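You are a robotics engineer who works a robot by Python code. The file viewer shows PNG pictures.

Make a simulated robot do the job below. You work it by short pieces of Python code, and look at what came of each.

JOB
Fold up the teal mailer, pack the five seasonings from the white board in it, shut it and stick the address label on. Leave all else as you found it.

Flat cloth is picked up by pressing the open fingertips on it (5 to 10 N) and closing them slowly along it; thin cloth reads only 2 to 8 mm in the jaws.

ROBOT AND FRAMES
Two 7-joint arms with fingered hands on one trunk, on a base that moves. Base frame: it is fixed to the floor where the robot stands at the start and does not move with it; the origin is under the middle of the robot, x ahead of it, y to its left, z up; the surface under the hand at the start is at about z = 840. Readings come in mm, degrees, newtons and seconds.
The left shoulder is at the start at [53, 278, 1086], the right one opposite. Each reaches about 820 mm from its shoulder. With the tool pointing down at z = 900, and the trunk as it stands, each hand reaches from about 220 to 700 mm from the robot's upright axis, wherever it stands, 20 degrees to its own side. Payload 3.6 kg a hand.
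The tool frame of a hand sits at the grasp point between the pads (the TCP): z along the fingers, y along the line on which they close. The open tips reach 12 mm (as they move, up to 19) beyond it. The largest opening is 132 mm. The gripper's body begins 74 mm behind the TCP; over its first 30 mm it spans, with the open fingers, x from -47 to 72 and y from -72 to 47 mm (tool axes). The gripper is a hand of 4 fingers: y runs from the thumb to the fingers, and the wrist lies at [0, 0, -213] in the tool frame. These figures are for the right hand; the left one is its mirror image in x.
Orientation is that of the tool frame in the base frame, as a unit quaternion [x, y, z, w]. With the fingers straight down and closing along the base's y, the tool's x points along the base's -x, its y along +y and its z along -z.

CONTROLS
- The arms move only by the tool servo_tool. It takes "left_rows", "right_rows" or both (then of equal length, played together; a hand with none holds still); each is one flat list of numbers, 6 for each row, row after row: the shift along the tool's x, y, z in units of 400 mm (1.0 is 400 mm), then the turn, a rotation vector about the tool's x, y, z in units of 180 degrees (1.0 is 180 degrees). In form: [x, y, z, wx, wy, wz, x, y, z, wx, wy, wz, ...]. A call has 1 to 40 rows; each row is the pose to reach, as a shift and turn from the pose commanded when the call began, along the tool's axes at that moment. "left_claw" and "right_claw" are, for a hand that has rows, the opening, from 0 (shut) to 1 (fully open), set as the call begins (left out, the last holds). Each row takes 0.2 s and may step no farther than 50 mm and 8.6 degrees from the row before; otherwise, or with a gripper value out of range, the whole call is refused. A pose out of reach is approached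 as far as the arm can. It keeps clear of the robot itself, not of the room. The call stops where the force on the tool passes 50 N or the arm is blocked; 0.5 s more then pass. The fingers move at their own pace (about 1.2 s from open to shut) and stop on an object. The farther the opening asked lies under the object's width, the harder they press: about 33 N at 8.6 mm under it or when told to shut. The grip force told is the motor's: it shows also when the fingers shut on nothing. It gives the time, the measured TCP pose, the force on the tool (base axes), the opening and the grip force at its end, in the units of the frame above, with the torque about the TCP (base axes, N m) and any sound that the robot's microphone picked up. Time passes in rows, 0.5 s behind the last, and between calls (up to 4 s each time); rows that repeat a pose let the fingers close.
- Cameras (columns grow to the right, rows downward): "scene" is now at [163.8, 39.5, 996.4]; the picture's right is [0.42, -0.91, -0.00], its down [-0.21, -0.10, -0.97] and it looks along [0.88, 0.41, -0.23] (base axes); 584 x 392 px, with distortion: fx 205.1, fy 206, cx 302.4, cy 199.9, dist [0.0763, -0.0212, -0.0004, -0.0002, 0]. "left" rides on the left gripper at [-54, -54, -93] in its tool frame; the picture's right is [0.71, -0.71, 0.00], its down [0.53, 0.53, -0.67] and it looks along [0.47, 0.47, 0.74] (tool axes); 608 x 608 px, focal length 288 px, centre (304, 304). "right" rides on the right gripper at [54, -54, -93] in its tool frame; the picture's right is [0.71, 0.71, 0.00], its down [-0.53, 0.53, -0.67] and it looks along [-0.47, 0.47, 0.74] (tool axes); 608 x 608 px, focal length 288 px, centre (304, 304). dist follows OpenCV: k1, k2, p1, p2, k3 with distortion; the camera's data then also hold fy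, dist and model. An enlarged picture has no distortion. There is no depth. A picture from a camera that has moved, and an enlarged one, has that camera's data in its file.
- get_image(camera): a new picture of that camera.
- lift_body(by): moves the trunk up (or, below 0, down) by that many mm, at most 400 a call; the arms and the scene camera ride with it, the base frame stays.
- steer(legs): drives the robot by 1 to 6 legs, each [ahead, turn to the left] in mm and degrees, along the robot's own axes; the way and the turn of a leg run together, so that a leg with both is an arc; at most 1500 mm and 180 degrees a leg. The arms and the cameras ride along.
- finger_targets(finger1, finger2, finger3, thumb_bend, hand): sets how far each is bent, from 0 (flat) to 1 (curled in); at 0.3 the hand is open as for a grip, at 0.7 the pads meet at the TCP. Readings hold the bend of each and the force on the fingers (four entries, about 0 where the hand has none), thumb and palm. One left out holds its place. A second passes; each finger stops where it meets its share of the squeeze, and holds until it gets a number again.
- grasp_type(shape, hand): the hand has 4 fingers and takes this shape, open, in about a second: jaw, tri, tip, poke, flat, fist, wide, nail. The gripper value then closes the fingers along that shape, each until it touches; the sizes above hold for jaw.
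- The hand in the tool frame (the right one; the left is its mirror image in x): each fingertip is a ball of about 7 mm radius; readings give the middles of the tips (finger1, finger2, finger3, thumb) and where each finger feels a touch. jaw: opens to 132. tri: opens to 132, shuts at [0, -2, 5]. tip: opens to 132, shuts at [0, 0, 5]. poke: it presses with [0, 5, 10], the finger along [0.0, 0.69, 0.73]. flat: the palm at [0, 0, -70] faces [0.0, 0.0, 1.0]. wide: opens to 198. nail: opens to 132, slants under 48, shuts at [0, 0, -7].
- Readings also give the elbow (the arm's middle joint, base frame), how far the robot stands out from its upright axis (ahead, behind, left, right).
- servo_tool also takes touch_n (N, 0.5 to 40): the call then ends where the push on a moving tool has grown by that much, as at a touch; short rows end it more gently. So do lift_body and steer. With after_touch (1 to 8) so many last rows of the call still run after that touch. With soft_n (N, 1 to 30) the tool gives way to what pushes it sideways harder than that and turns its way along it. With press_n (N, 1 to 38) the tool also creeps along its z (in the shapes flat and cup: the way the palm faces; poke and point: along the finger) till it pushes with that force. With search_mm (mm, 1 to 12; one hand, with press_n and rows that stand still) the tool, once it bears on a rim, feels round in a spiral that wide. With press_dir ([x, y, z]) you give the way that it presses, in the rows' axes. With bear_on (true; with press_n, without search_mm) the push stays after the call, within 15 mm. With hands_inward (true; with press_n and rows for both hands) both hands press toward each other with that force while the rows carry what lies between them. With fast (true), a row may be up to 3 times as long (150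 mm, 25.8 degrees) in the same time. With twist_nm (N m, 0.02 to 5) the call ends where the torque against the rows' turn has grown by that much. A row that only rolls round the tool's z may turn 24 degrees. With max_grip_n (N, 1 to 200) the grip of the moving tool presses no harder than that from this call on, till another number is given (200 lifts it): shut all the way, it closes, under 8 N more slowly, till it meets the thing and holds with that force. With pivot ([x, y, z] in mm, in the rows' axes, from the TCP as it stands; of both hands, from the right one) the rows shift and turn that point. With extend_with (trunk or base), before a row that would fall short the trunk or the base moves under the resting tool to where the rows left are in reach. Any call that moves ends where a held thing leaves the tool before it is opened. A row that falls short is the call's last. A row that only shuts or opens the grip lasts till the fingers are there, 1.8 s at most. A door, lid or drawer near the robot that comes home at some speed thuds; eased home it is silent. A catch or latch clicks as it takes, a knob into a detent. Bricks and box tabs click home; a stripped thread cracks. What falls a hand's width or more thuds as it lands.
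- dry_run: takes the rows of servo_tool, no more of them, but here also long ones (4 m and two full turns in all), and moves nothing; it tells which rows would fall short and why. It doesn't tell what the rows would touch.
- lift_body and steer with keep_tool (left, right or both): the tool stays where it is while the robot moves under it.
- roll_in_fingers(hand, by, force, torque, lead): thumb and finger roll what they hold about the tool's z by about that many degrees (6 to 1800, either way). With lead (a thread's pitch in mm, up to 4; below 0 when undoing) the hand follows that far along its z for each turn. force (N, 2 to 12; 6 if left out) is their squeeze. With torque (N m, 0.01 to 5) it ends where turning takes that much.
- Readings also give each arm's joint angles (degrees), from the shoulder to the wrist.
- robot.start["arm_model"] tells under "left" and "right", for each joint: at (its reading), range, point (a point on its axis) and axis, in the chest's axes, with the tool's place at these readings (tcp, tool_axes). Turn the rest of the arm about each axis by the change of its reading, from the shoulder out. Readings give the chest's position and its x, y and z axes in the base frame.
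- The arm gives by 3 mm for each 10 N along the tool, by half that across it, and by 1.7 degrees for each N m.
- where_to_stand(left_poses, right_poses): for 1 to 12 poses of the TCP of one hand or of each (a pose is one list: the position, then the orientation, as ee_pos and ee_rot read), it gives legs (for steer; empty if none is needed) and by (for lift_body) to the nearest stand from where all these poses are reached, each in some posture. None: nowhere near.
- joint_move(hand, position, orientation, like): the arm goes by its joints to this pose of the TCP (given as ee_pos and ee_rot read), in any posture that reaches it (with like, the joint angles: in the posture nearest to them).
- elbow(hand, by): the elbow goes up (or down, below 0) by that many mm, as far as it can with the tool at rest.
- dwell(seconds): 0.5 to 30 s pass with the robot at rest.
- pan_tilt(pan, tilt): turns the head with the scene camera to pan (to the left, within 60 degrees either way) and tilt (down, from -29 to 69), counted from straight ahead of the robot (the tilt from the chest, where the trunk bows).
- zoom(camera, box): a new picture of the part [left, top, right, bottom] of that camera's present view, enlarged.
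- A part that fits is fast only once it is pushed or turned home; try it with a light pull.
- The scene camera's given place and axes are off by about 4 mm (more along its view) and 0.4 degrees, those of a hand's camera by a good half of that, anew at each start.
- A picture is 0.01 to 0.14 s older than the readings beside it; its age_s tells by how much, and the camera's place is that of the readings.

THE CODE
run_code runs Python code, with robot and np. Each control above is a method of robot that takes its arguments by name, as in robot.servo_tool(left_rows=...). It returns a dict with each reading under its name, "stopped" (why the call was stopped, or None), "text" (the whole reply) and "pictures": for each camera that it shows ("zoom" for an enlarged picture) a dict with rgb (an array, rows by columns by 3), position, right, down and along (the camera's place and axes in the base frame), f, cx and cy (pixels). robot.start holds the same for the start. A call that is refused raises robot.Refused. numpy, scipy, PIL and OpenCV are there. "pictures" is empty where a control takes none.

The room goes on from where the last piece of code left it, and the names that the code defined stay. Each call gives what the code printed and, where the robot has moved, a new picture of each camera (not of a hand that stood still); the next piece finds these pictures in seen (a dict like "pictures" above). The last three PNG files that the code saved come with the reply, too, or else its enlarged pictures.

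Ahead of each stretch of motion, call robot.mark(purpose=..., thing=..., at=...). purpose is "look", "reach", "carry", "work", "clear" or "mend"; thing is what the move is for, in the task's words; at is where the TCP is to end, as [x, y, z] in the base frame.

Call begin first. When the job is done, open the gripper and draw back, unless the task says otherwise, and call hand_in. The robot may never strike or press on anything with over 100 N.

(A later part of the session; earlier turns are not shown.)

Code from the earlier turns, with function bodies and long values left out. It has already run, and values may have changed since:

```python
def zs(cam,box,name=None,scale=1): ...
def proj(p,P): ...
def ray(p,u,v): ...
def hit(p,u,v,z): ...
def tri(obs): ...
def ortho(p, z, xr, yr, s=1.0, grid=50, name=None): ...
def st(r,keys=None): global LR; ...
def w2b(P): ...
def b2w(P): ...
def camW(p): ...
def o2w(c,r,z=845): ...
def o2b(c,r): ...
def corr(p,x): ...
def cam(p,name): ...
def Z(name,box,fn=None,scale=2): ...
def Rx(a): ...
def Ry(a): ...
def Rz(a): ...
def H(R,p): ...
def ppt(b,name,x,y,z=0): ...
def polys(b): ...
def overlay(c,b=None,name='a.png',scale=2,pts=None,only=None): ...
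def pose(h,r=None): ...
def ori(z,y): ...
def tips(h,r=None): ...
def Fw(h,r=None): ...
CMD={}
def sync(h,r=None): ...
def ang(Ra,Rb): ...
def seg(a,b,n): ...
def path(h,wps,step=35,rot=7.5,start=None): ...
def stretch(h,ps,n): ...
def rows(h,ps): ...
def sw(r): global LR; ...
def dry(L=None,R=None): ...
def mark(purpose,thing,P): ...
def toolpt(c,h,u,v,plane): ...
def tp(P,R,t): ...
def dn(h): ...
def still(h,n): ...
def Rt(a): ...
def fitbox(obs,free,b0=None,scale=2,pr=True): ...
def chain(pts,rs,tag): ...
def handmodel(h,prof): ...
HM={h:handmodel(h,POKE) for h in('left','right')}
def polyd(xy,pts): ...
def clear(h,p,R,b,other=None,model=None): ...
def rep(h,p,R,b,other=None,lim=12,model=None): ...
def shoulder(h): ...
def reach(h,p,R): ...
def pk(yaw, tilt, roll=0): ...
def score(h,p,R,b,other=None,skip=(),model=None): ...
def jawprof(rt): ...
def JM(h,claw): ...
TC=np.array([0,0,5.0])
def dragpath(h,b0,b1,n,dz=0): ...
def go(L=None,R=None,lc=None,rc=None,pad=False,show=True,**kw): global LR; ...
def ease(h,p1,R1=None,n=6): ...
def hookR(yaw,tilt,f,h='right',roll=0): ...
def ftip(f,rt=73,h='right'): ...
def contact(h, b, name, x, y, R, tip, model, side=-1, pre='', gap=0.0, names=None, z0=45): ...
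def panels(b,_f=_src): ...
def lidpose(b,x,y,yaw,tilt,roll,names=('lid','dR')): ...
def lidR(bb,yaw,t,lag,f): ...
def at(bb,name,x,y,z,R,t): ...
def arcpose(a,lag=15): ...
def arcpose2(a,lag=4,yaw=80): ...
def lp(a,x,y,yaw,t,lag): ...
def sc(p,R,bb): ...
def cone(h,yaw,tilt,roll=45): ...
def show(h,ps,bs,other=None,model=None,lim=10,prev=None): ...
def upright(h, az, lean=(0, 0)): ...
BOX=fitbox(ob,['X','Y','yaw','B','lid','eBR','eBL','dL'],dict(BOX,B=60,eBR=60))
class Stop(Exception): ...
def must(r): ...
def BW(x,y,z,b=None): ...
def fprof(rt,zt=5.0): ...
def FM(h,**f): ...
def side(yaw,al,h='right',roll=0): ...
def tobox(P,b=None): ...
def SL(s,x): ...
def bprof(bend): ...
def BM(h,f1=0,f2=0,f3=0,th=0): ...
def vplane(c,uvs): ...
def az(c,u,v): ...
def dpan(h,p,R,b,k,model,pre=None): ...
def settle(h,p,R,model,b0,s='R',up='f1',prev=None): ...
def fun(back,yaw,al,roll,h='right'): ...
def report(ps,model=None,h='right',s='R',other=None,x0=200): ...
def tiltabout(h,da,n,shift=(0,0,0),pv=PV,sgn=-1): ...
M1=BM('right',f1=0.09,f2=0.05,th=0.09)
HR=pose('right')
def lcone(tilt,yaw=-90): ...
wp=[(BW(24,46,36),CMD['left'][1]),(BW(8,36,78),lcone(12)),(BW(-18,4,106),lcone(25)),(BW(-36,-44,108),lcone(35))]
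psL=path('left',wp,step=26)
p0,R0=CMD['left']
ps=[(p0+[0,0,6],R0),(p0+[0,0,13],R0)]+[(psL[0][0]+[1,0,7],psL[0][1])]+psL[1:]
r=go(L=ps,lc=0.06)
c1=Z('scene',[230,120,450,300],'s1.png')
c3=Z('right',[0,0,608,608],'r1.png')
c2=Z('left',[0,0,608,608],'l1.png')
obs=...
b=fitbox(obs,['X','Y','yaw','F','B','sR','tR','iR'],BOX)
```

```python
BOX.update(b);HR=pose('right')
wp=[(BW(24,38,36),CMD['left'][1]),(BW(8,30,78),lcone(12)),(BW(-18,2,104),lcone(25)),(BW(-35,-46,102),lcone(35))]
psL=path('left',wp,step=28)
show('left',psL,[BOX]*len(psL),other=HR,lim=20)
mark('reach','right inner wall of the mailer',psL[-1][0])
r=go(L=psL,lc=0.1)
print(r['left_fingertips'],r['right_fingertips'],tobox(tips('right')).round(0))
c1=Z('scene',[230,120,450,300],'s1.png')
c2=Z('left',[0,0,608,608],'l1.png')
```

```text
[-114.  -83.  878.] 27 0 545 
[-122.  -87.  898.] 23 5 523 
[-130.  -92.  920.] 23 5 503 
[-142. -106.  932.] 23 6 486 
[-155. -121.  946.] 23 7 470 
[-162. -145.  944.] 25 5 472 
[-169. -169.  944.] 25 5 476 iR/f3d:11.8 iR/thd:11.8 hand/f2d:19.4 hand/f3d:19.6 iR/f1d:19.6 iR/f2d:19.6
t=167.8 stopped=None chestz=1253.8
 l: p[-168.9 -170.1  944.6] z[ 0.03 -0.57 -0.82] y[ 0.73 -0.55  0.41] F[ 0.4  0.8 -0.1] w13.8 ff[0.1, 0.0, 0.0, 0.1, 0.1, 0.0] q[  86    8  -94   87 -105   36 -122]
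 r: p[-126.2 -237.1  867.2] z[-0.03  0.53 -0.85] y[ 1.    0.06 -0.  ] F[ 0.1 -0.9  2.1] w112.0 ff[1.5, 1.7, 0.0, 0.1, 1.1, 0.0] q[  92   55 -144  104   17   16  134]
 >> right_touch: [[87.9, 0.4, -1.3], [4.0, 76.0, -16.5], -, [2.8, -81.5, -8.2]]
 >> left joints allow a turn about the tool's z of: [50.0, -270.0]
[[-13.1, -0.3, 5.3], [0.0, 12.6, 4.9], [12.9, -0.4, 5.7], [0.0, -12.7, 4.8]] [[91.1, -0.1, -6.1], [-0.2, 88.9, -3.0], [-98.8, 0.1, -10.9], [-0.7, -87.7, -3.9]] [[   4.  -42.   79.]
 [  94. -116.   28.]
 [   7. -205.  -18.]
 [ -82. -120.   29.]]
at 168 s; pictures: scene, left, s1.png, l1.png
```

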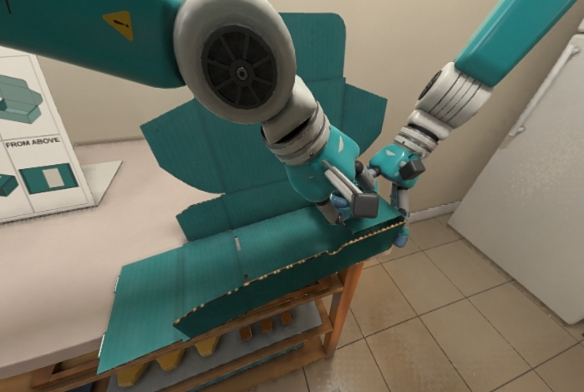

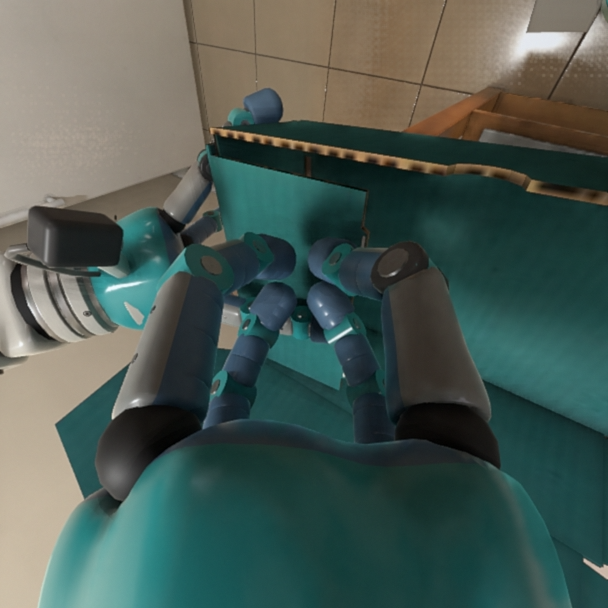

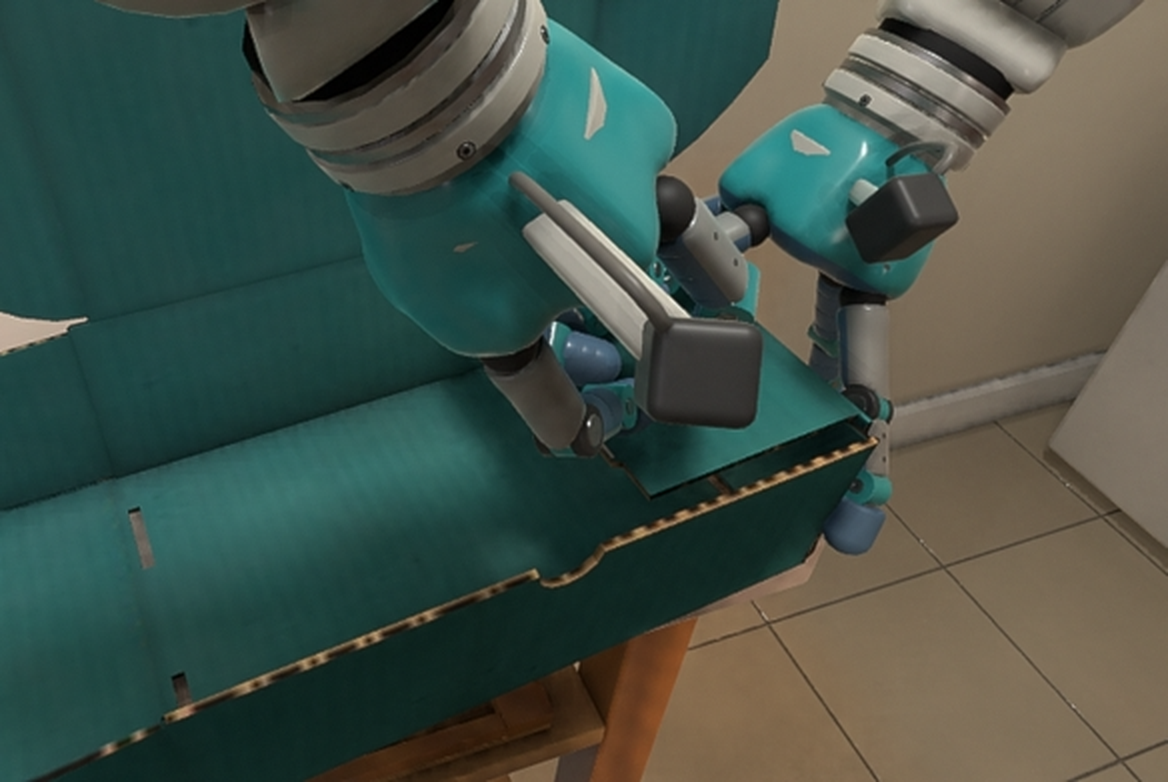

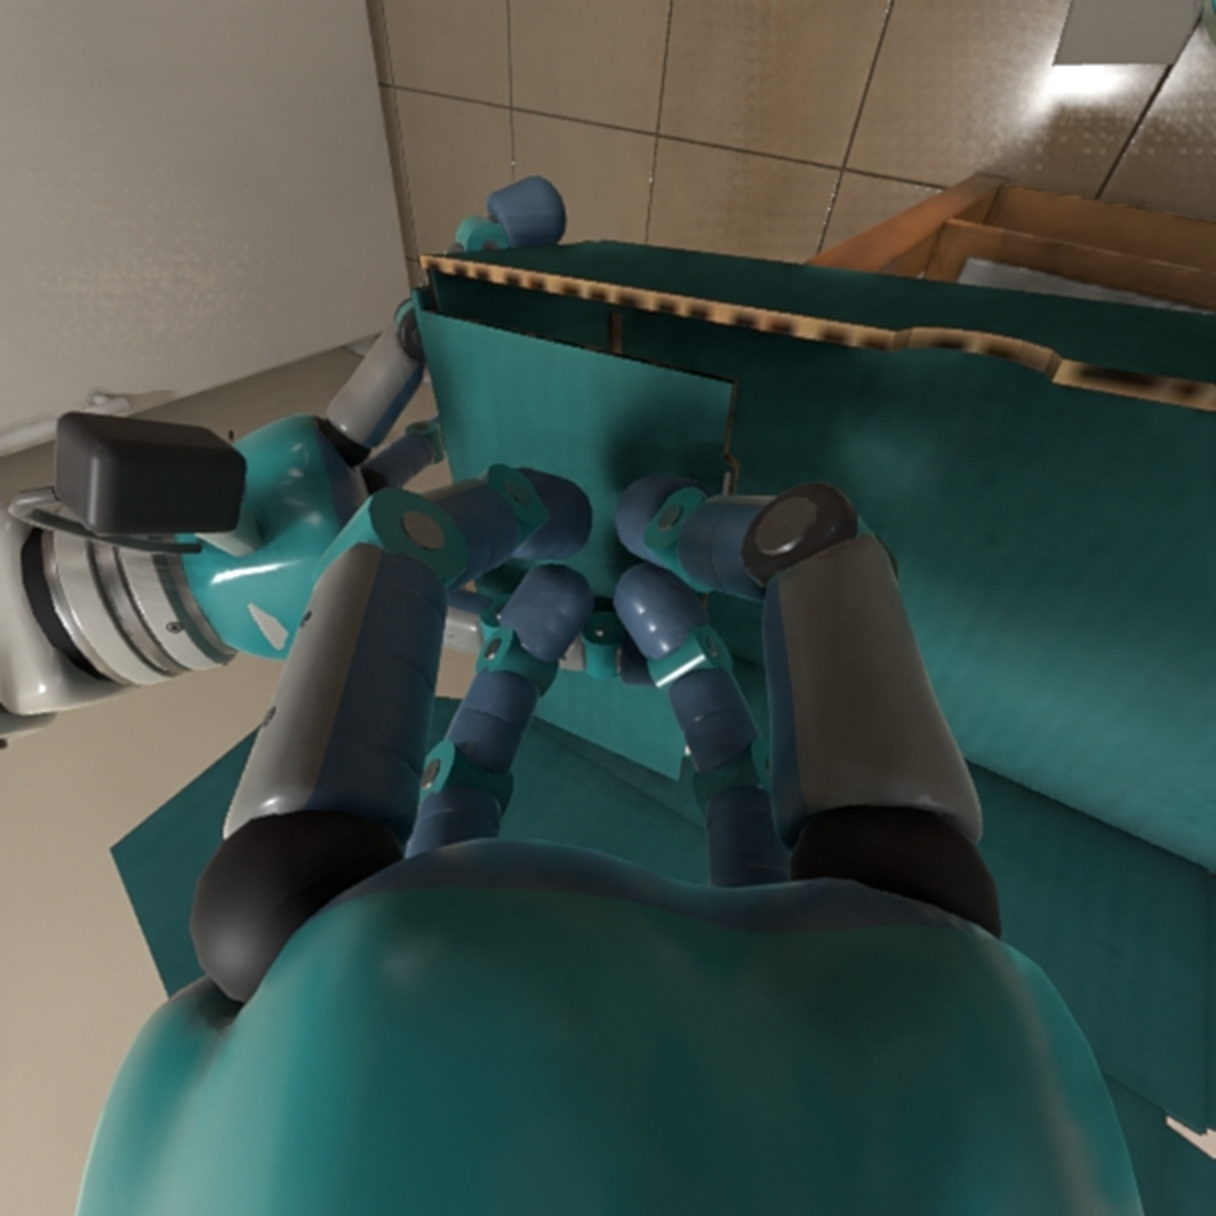

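```python
sync('right');CMD['right']=(np.array([-127.7,-234.9,868.4]),CMD['right'][1])
ML=JM('left',0.1);M2=BM('right',f1=0,f2=0.12,th=0.12);HM['right']=M2
ths=[96,104,112,120,128,136,144,152,160,167]
psL=[];bs=[]
for th in ths:
    t=min(90,80+(th-95)*0.7);bb=dict(BOX,tR=t,iR=th-t)
    R=lcone(np.interp(th,[96,130,180],[36,44,52]));x=np.interp(th,[96,125,160],[-35,-28,-16])
    psL.append((contact('left',bb,'iR',x,-np.interp(th,[96,170],[261,260]),R,TC,ML),R));bs.append(bb)
PV=np.array([0,0,-12.])
full=tiltabout('right',-32,32,shift=(0,2,2),pv=PV)
psR=[full[i] for i in (1,5,10,15,20,24,28,31,31,31)]
for (p,R),q,bb in zip(psL,psR,bs):
    print(tobox(p).round(0),round(reach('left',p,R)),rep('left',p,R,bb,q,lim=16,model=ML),'||',rep('right',*q,None,lim=20,model=M2))
d=dry(L=psL,R=psR)
```

```text
[-35. -51.  90.] 483 iR/f3d:-0.1 iR/thd:-0.1 hand/f3m:9.4 iR/f1d:9.5 iR/f2d:9.5 hand/f3p:12.8 hand/f2d:12.9 || 
[-33. -51.  80.] 485 iR/f3d:-0.2 iR/thd:-0.2 hand/f2m:4.4 hand/f2p:5.9 iR/f1d:7.6 iR/f2d:7.6 hand/f3m:11.8 || 
[-31. -52.  71.] 489 hand/f2p:-5.9 hand/f2m:-5.2 iR/f3d:-0.2 iR/thd:-0.2 iR/f1d:5.6 iR/f2d:5.6 hand/f2d:15.8 || 
[-29. -55.  62.] 494 hand/f2p:-7.4 hand/f2m:-4.3 iR/f3d:-0.2 iR/thd:-0.2 iR/f1d:3.6 iR/f2d:3.6 || 
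[-27. -59.  54.] 500 iR/f3d:-0.2 iR/thd:-0.2 iR/f1d:1.6 iR/f2d:1.6 hand/f2p:2.4 hand/f2m:8.2 || 
[-24. -64.  46.] 508 iR/f1d:-0.5 iR/f2d:-0.5 iR/f3d:-0.1 iR/thd:-0.1 hand/f2p:11.6 || table/f3d:16.5 table/f3m:18.8
[-21. -68.  41.] 514 iR/f1d:-0.1 iR/f2d:-0.1 iR/f3d:2.5 iR/thd:2.5 || table/f3d:11.8 table/f3m:13.8
[-19. -73.  36.] 521 iR/f1d:-0.2 iR/f2d:-0.2 iR/f3d:4.6 iR/thd:4.6 F/cam:15.9 || table/f3d:8.6 table/f3m:9.9 leg/f3d:16.5 table/f3p:19.8
[-16. -78.  32.] 528 iR/f1d:-0.3 iR/f2d:-0.3 iR/f3d:6.7 iR/thd:6.7 F/cam:9.9 base/f3d:12.5 base/thd:12.5 || table/f3d:8.6 table/f3m:9.9 leg/f3d:16.5 table/f3p:19.8
[-16. -84.  29.] 532 iR/f1d:-0.2 iR/f2d:-0.2 F/cam:5.3 iR/f3d:8.6 iR/thd:8.6 base/f3d:9.3 base/thd:9.3 || table/f3d:8.6 table/f3m:9.9 leg/f3d:16.5 table/f3p:19.8
every row is in reach
left fingertips at the last pose, as now bent (base frame): [[497.0, -296.0, 874.0], [514.0, -289.0, 873.0], [509.0, -278.0, 859.0], [492.0, -285.0, 859.0]]
right fingertips at the last pose, as now bent (base frame): [[514.0, -268.0, 959.0], [611.0, -265.0, 876.0], [551.0, -346.0, 791.0], [450.0, -338.0, 875.0]]
at 168 s; pictures: scene
```

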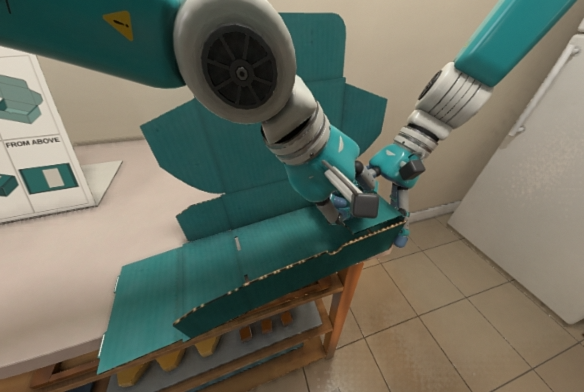

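```python
def lc2(tilt,lean,roll): return Rz(BOX['yaw'])@Ry(-lean)@cone('left',-90,tilt,45+roll)
print(lc2(45,20,0)[:,2], (lc2(50,0,12)@[-60,-60,-102]).round(0),(lc2(50,0,0)@[-60,-60,-102]).round(0),(lc2(50,0,-12)@[-60,-60,-102]).round(0))
rowsL=[(96,-39,36,6,0),(100,-42,36,13,0),(103,-42,36,18,0),(106,-42,37,18,0),(109,-41,38,18,0),(114,-38,40,15,1),(122,-33,42,10,3),(131,-27,44,5,6),(140,-21,46,1,9),(149,-16,48,0,11),(158,-13,50,0,12),(166,-12,51,0,12)]
idx=[0,2,7,13,19,24,28,30,31,31,31,31]
sg=1 if (lc2(50,0,12)@[-60,-60,-102])[2]>(lc2(50,0,0)@[-60,-60,-102])[2] else -1
psL=[];bs=[]
for th,x,tl,ln_,ro in rowsL:
    t=min(90,80+(th-95)*0.7);bb=dict(BOX,tR=t,iR=th-t);R=lc2(tl,ln_,sg*ro)
    psL.append((contact('left',bb,'iR',x,-261,R,TC,ML),R));bs.append(bb)
psR=[full[i] for i in idx];pv=CMD['left']
for (p,R),q,bb in zip(psL,psR,bs):
    print(tobox(p).round(0),round(ang(R,pv[1])),rep('left',p,R,bb,q,lim=16,model=ML));pv=(p,R)
d=dry(L=psL,R=psR)
```

```text
[ 0.27245814 -0.69588465 -0.66446302] [-86.  63.  79.] [-88.  74.  66.] [-87.  86.  52.]
[-39. -51.  91.] 6 iR/thd:-0.1 iR/f3d:1.9 iR/f1d:9.5 iR/f2d:11.5 iR/thm:14.4 hand/f3m:14.7
[-43. -51.  87.] 7 iR/thd:-0.0 iR/f3d:4.3 iR/f1d:8.1 F/thp:10.3 F/thm:11.0 iR/f2d:12.4 iR/thm:14.8
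[-43. -50.  84.] 5 iR/thd:-0.2 iR/f3d:5.6 F/thp:5.8 F/thm:6.5 iR/f1d:6.8 iR/f2d:12.6 iR/thm:14.7
[-43. -51.  80.] 1 iR/thd:-0.3 F/thp:3.9 F/thm:4.6 iR/f3d:5.4 iR/f1d:6.0 iR/f2d:11.7 iR/thm:14.8
[-42. -51.  76.] 1 iR/thd:-0.5 F/thp:3.8 F/thm:4.9 iR/f1d:5.2 iR/f3d:5.2 iR/f2d:10.9 iR/thm:14.9
[-39. -52.  70.] 4 iR/thd:-0.0 iR/f3d:4.4 iR/f1d:5.0 F/thp:6.0 F/thm:7.5 iR/f2d:9.4 hand/f2p:14.5
[-34. -55.  61.] 7 iR/thd:-0.3 iR/f3d:2.4 iR/f1d:3.0 iR/f2d:5.7 F/thp:9.9 F/thm:11.5
[-27. -60.  51.] 8 iR/thd:-0.4 iR/f1d:0.7 iR/f3d:0.7 iR/f2d:1.8 F/thp:15.4
[-21. -65.  43.] 7 iR/f1d:-0.2 iR/f2d:0.3 iR/thd:1.1 iR/f3d:1.6
[-16. -71.  37.] 3 iR/f1d:-0.5 iR/f2d:0.2 iR/thd:3.2 iR/f3d:3.9
[-13. -76.  32.] 2 iR/f1d:-0.3 iR/f2d:0.9 iR/thd:5.5 iR/f3d:6.7 base/f3d:11.3 base/thd:14.3 table/f3d:14.3
[-12. -82.  28.] 1 iR/f1d:-0.1 iR/f2d:1.6 base/f3d:7.4 iR/thd:7.8 iR/f3d:9.5 table/f3d:10.4 base/thd:10.5
every row is in reach
left fingertips at the last pose, as now bent (base frame): [[502.0, -293.0, 875.0], [518.0, -284.0, 872.0], [510.0, -275.0, 858.0], [494.0, -284.0, 861.0]]
right fingertips at the last pose, as now bent (base frame): [[514.0, -268.0, 959.0], [611.0, -265.0, 876.0], [551.0, -346.0, 791.0], [450.0, -338.0, 875.0]]
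at 168 s; pictures: scene
```

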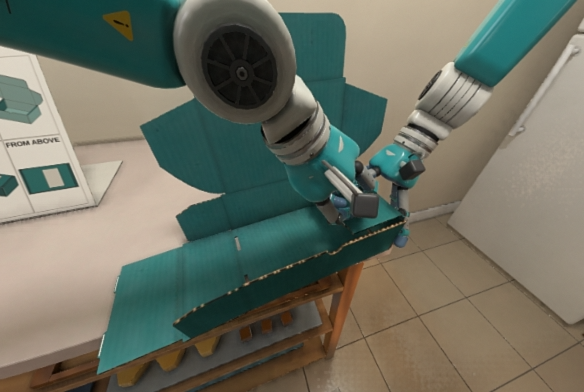

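```python
rowsL=[(96,-38,36,5,0),(100,-40,36,10,0),(103,-40,36,14,0),(106,-40,37,14,0),(109,-39,38,14,0),(114,-37,40,12,1),(122,-32,42,8,3),(131,-26,44,4,6),(140,-21,46,1,9),(149,-16,48,0,11),(158,-13,50,0,12),(166,-12,51,0,12)]
psL=[];bs=[]
for th,x,tl,ln_,ro in rowsL:
    t=min(90,80+(th-95)*0.7);bb=dict(BOX,tR=t,iR=th-t);R=lc2(tl,ln_,sg*ro)
    psL.append((contact('left',bb,'iR',x,-260,R,TC,ML),R));bs.append(bb)
print(min(clear('left',p,R,bb,q,ML)[0]['hand'].min() for (p,R),q,bb in zip(psL,psR,bs)),min(clear('left',p,R,bb,q,ML)[0]['F'].min() for (p,R),q,bb in zip(psL,psR,bs)))
mark('work','right inner wall of the mailer',psL[-1][0])
r=robot.finger_targets(finger1=0.0,hand='right');sw(r)
r=go(L=stretch('left',psL,16),R=stretch('right',psR,16))
print(r['left_fingertips'],r['right_fingertips'],tobox(tips('right')).round(0))
c1=Z('scene',[230,120,450,300],'s1.png')
c2=Z('left',[0,0,608,608],'l1.png')
c3=Z('right',[0,0,608,608],'r1.png')
```

```text
11.10084616429619 6.750081127612731
t=168.7 stopped=None chestz=1253.8
 l: p[-169.2 -169.6  944.8] z[ 0.03 -0.57 -0.82] y[ 0.73 -0.55  0.4 ] F[-0.1  0.7  0.8] w13.9 ff[0.0, 0.1, 0.0, 0.1, 0.3, 0.0] q[  86    8  -94   87 -105   36 -122]
 r: p[-127.9 -235.7  866.6] z[-0.03  0.53 -0.85] y[ 1.    0.06 -0.  ] F[-1.2 -1.2  2.2] w116.7 ff[0.9, 2.0, 0.0, 0.0, 3.0, 0.0] q[  92   55 -144  104   17   17  134]
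 >> left_mean force: [0.1, 0.04, -0.02]
 >> right_mean force: [0.37, -0.87, 1.65]
 >> right_touch: [[98.3, 0.1, -8.1], [3.1, 75.1, -6.7], -, [2.0, -81.0, -2.2]]
t=172.4 stopped=None chestz=1253.8
 l: p[-143.2 -201.9  870. ] z[ 0.04 -0.78 -0.62] y[ 0.85 -0.3   0.43] F[-1.3  6.4  5.5] w12.6 ff[5.1, 2.7, 0.1, 0.1, 0.1, 0.0] q[  74    1 -101   68  -87   10 -139]
 r: p[-126.8 -231.4  873.8] z[-0.05  0.9  -0.44] y[1.   0.05 0.  ] F[ 0.8 -4.5 -1.3] w114.8 ff[0.1, 4.1, 0.1, 0.0, 3.3, 0.0] q[  66   62 -120   85   20   49  121]
 >> left_touch: [[-10.2, 4.4, 11.9], [-3.8, 8.4, 12.3], -, -]
 >> right_touch: [-, [1.2, 79.9, -2.4], -, [0.9, -78.3, -7.9]]
 >> left joints allow a turn about the tool's z of: [30.0, -360.0]
 >> right joints allow a turn about the tool's z of: [60.0, -350.0]
[[-10.8, -0.5, 3.7], [-0.2, 11.0, 4.3], [12.9, -0.4, 5.7], [0.0, -12.7, 4.8]] [[97.7, -0.5, -9.8], [0.8, 85.8, -1.1], [-98.8, 0.1, -10.9], [0.1, -84.8, -2.0]] [[   4.  -76.  124.]
 [  91. -110.   34.]
 [   6. -163.  -52.]
 [ -80. -112.   33.]]
at 172 s; pictures: scene, right, left, s1.png, l1.png, r1.png
```

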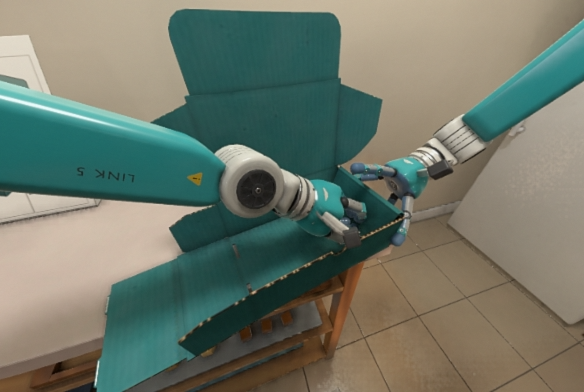

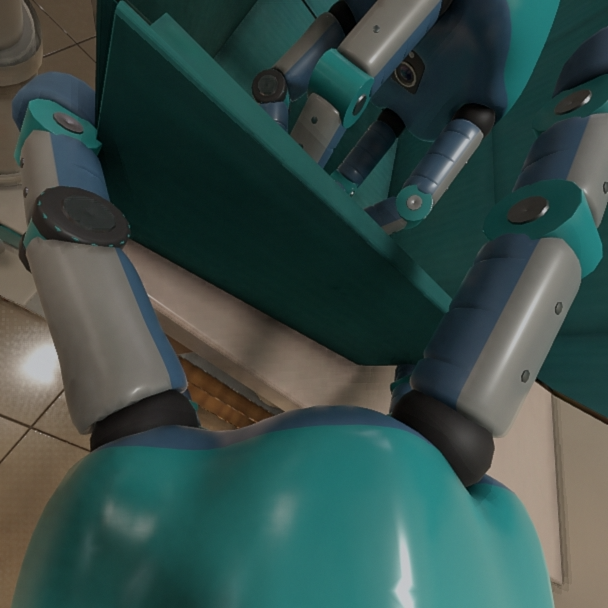

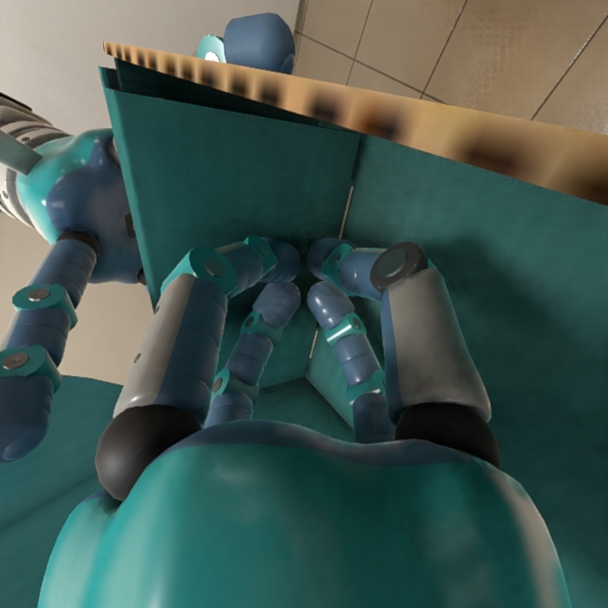

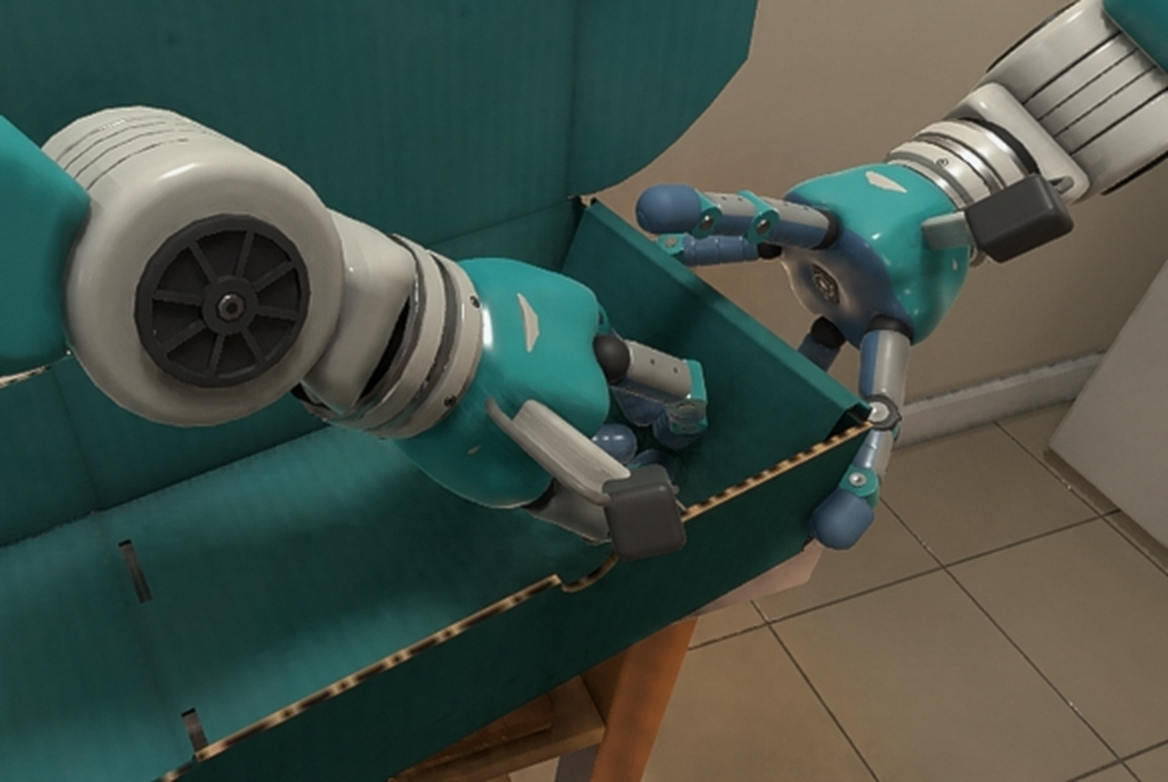

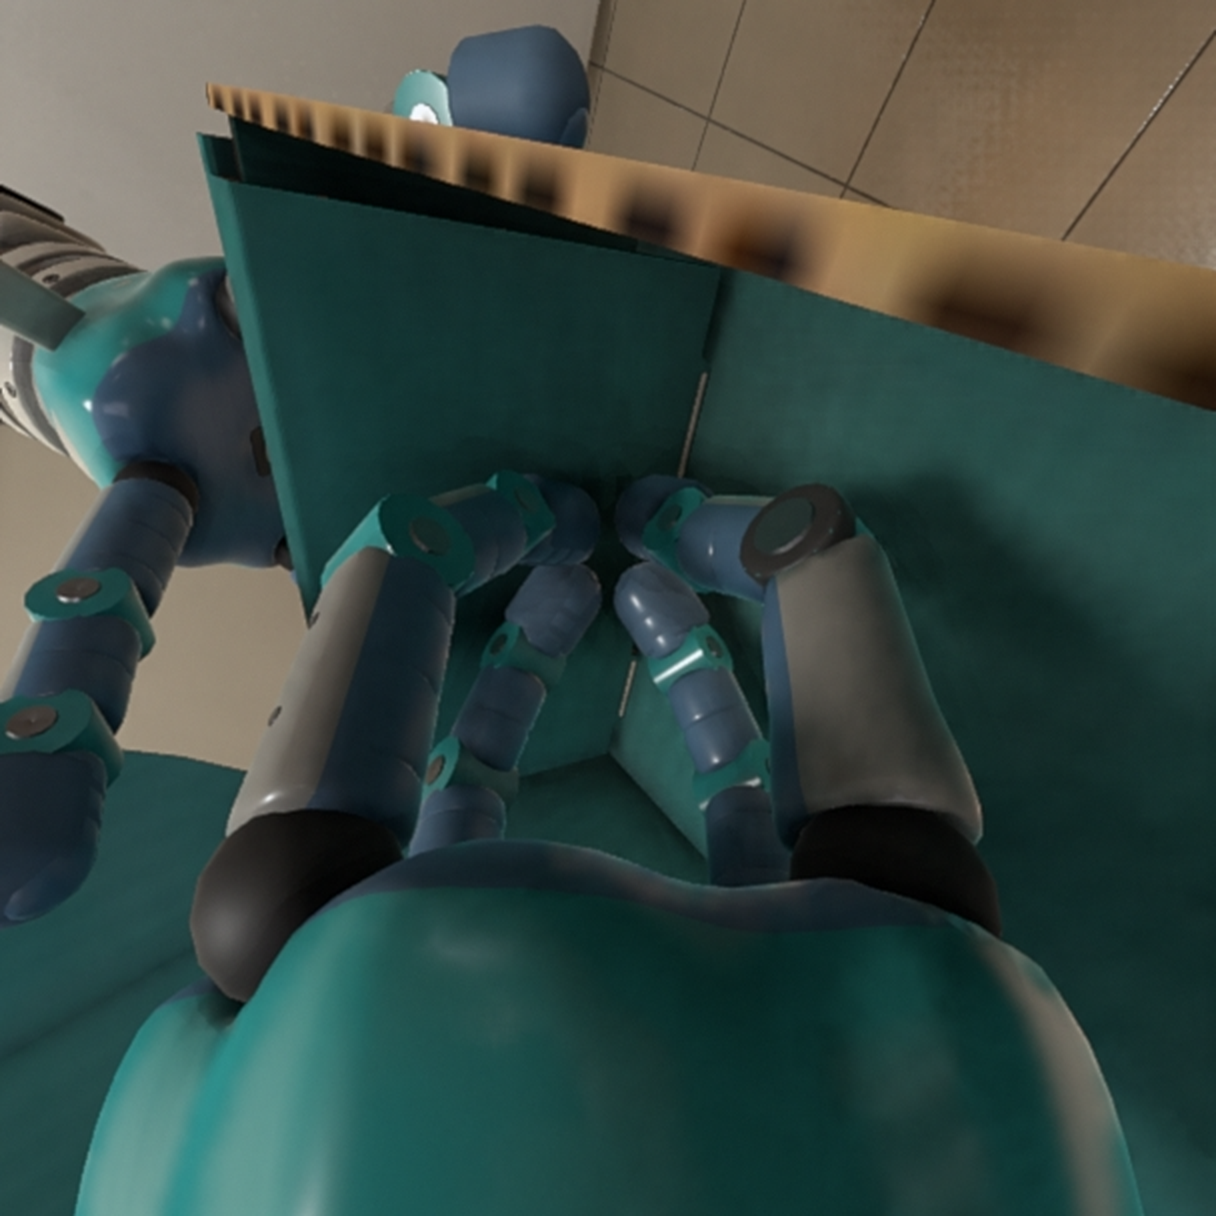

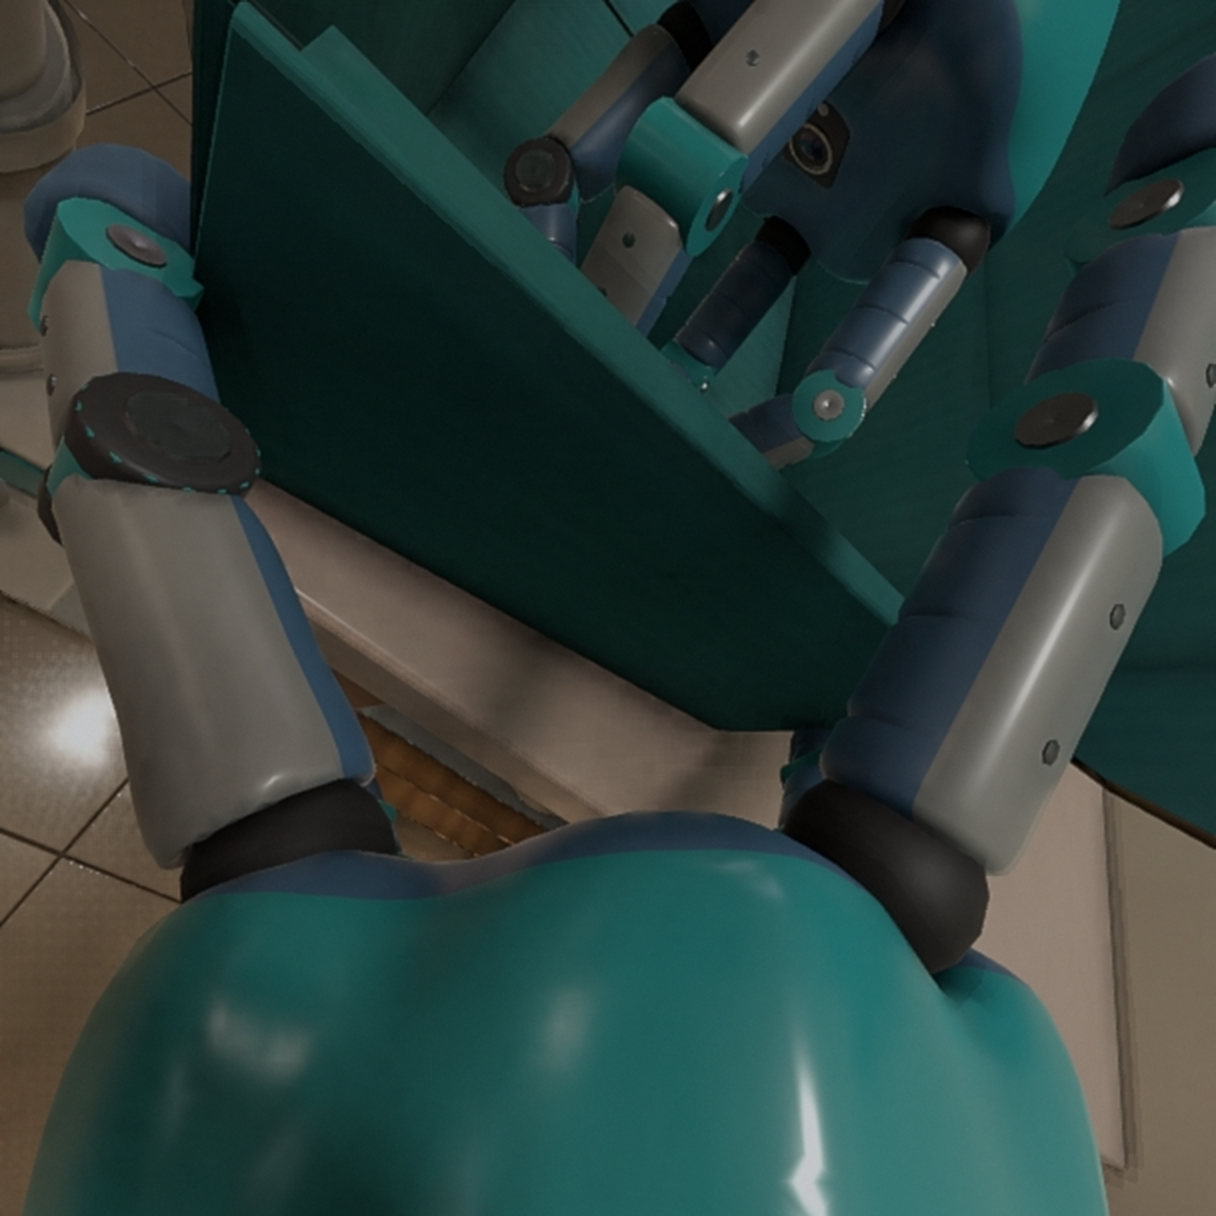

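```python
obs=[(c1,(870,422),('F',-153,-116.5,0)),(c1,(556,579),('F',-153,11,0)),(c1,(570,196),('lid',153.5,-109,1.5)),
(c1,(124,542),SL(1,55.5)),(c1,(146,601),SL(1,24.5)),(c1,(188,711),SL(1,-24.5)),(c3,(720,729),('sR',76.5,-119.3,-1.5)),(c3,(233,8),('sR',-76.5,-197,-1.5)),(c3,(333,25),('iR',-72.5,-203.4,-1.5)),
(c2,(722,268),('iR',-70,-278.3,-1.5)),(c2,(610,752),('iR',70,-278.3,-1.5)),(c2,(225,180),('iR',-72.5,-203.4,-1.5)),(c2,(208,95),('F',-153,-116.5,0))]
b=fitbox(obs,['X','Y','yaw','F','B','sR','tR','iR'],dict(BOX,tR=90,iR=75,yaw=6))
overlay(c2,b,'b.png');overlay(c3,b,'a.png')
print(tobox(tips('right'),b).round(0),tobox(tips('left'),b).round(0),rep('left',*pose('left'),b,pose('right'),lim=20,model=ML))
```

```text
{'X': -143.9, 'Y': -120.2, 'yaw': 7.4, 'F': 88.0, 'B': 82.7, 'sR': 89.9, 'tR': 88.6, 'iR': 75.0} res [ -1.   1.  -2.  -3.  -4.   6.   3.   1.   3.   2.   1.   2.  -3.  14.   1.  19.  12.  -6.  10. -17.  -1.  -4.  11. -22.  18.  -4.]
[[   4.  -79.  124.]
 [  88. -120.   34.]
 [  -1. -165.  -52.]
 [ -82. -108.   33.]] [[-17. -89.  33.]
 [ -1. -89.  31.]
 [ -3. -79.  16.]
 [-20. -80.  20.]] iR/f1d:-0.5 iR/f2d:-0.5 iR/f3d:6.8 iR/thd:6.8 base/f3d:7.7 table/f3d:10.7 base/thd:10.8
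at 172 s; pictures: b.png, a.png
```

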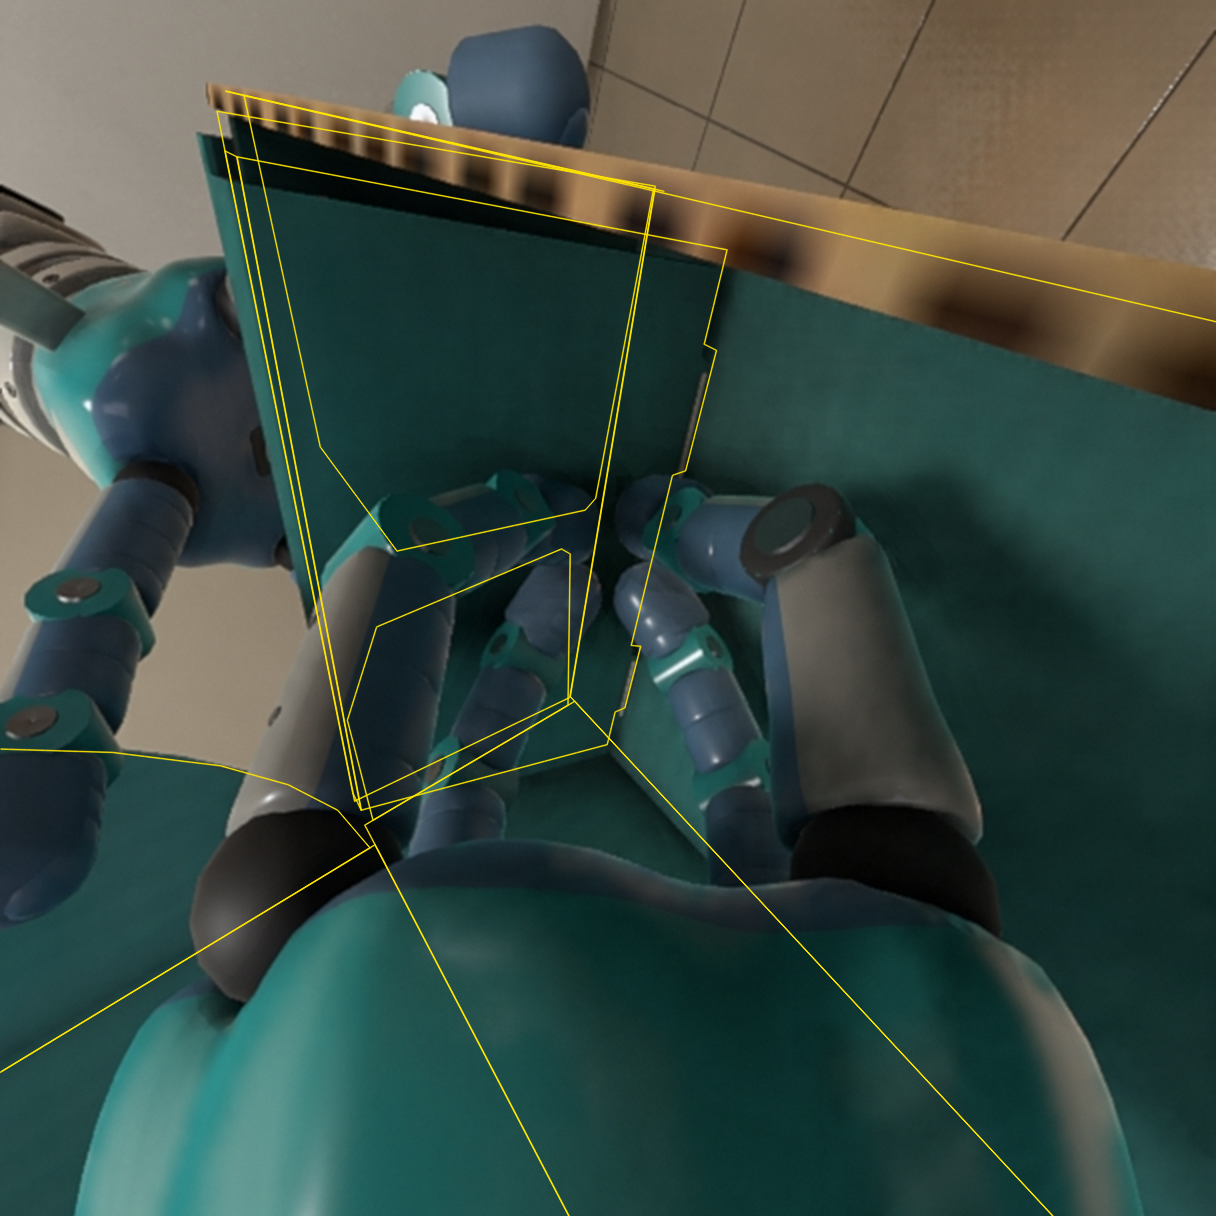

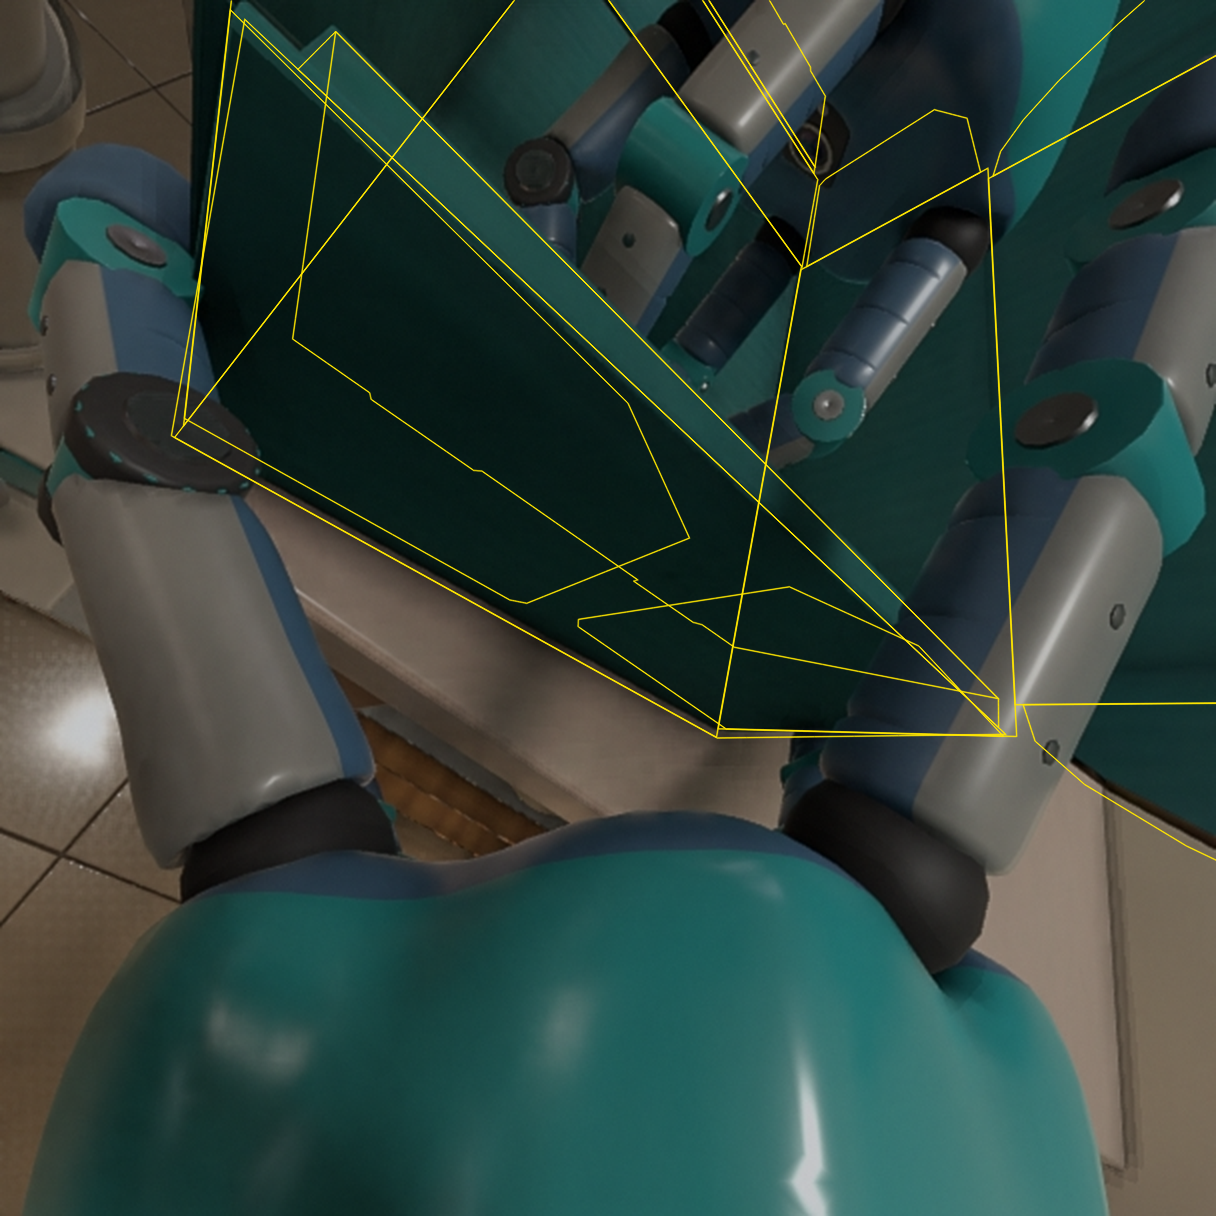

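```python
BOX.update(b)
p,R=CMD['left'];print(p,pose('left')[0])
Rb=Rz(6)
ps=[(p+Rb@np.array(d),R) for d in[(1,-2,3),(2,-5,5),(3,-8,6),(4,-11,6.5),(5,-14,6.5),(5.5,-17,6.5),(6,-20,6.5),(6,-22,6.5)]]
mark('work','right inner wall of the mailer',ps[-1][0])
r=go(L=ps,touch_n=12)
print(tobox(tips('right')).round(0),tobox(tips('left')).round(0))
c1=Z('scene',[230,120,450,300],'s1.png')
c2=Z('left',[0,0,608,608],'l1.png')
c3=Z('right',[0,0,608,608],'r1.png')
```

```text
[-144.90208364 -204.56767365  870.69380944] [-143.21602142 -201.91132016  870.        ]
t=174.5 stopped=None chestz=1253.8
 l: p[-134.9 -218.3  873.8] z[ 0.03 -0.78 -0.63] y[ 0.85 -0.3   0.42] F[-1.6 14.7  1.1] w13.8 ff[6.7, 7.8, 0.0, 0.1, 0.0, 0.0] q[  72   -2  -96   62  -83   15 -148]
 r: p[-125.5 -238.8  872.6] z[-0.04  0.9  -0.44] y[1.   0.05 0.01] F[  2.2 -13.4  -2.2] w115.8 ff[0.0, 8.8, 0.1, 0.0, 9.9, 0.0] q[  65   62 -121   85   20   50  121]
 >> left_touch: [[-10.5, 2.7, 12.4], [-4.3, 9.6, 11.3], -, -]
 >> right_touch: [-, [1.0, 88.3, -5.5], -, [0.8, -65.4, -33.4]]
 >> left joints allow a turn about the tool's z of: [20.0, -190.0]
[[   4.  -86.  123.]
 [  95. -133.   35.]
 [  -0. -173.  -53.]
 [ -83. -116.   32.]] [[ -11. -108.   37.]
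 [   6. -107.   35.]
 [   3.  -97.   20.]
 [ -14.  -97.   24.]]
at 174 s; pictures: scene, right, left, s1.png, l1.png, r1.png
```

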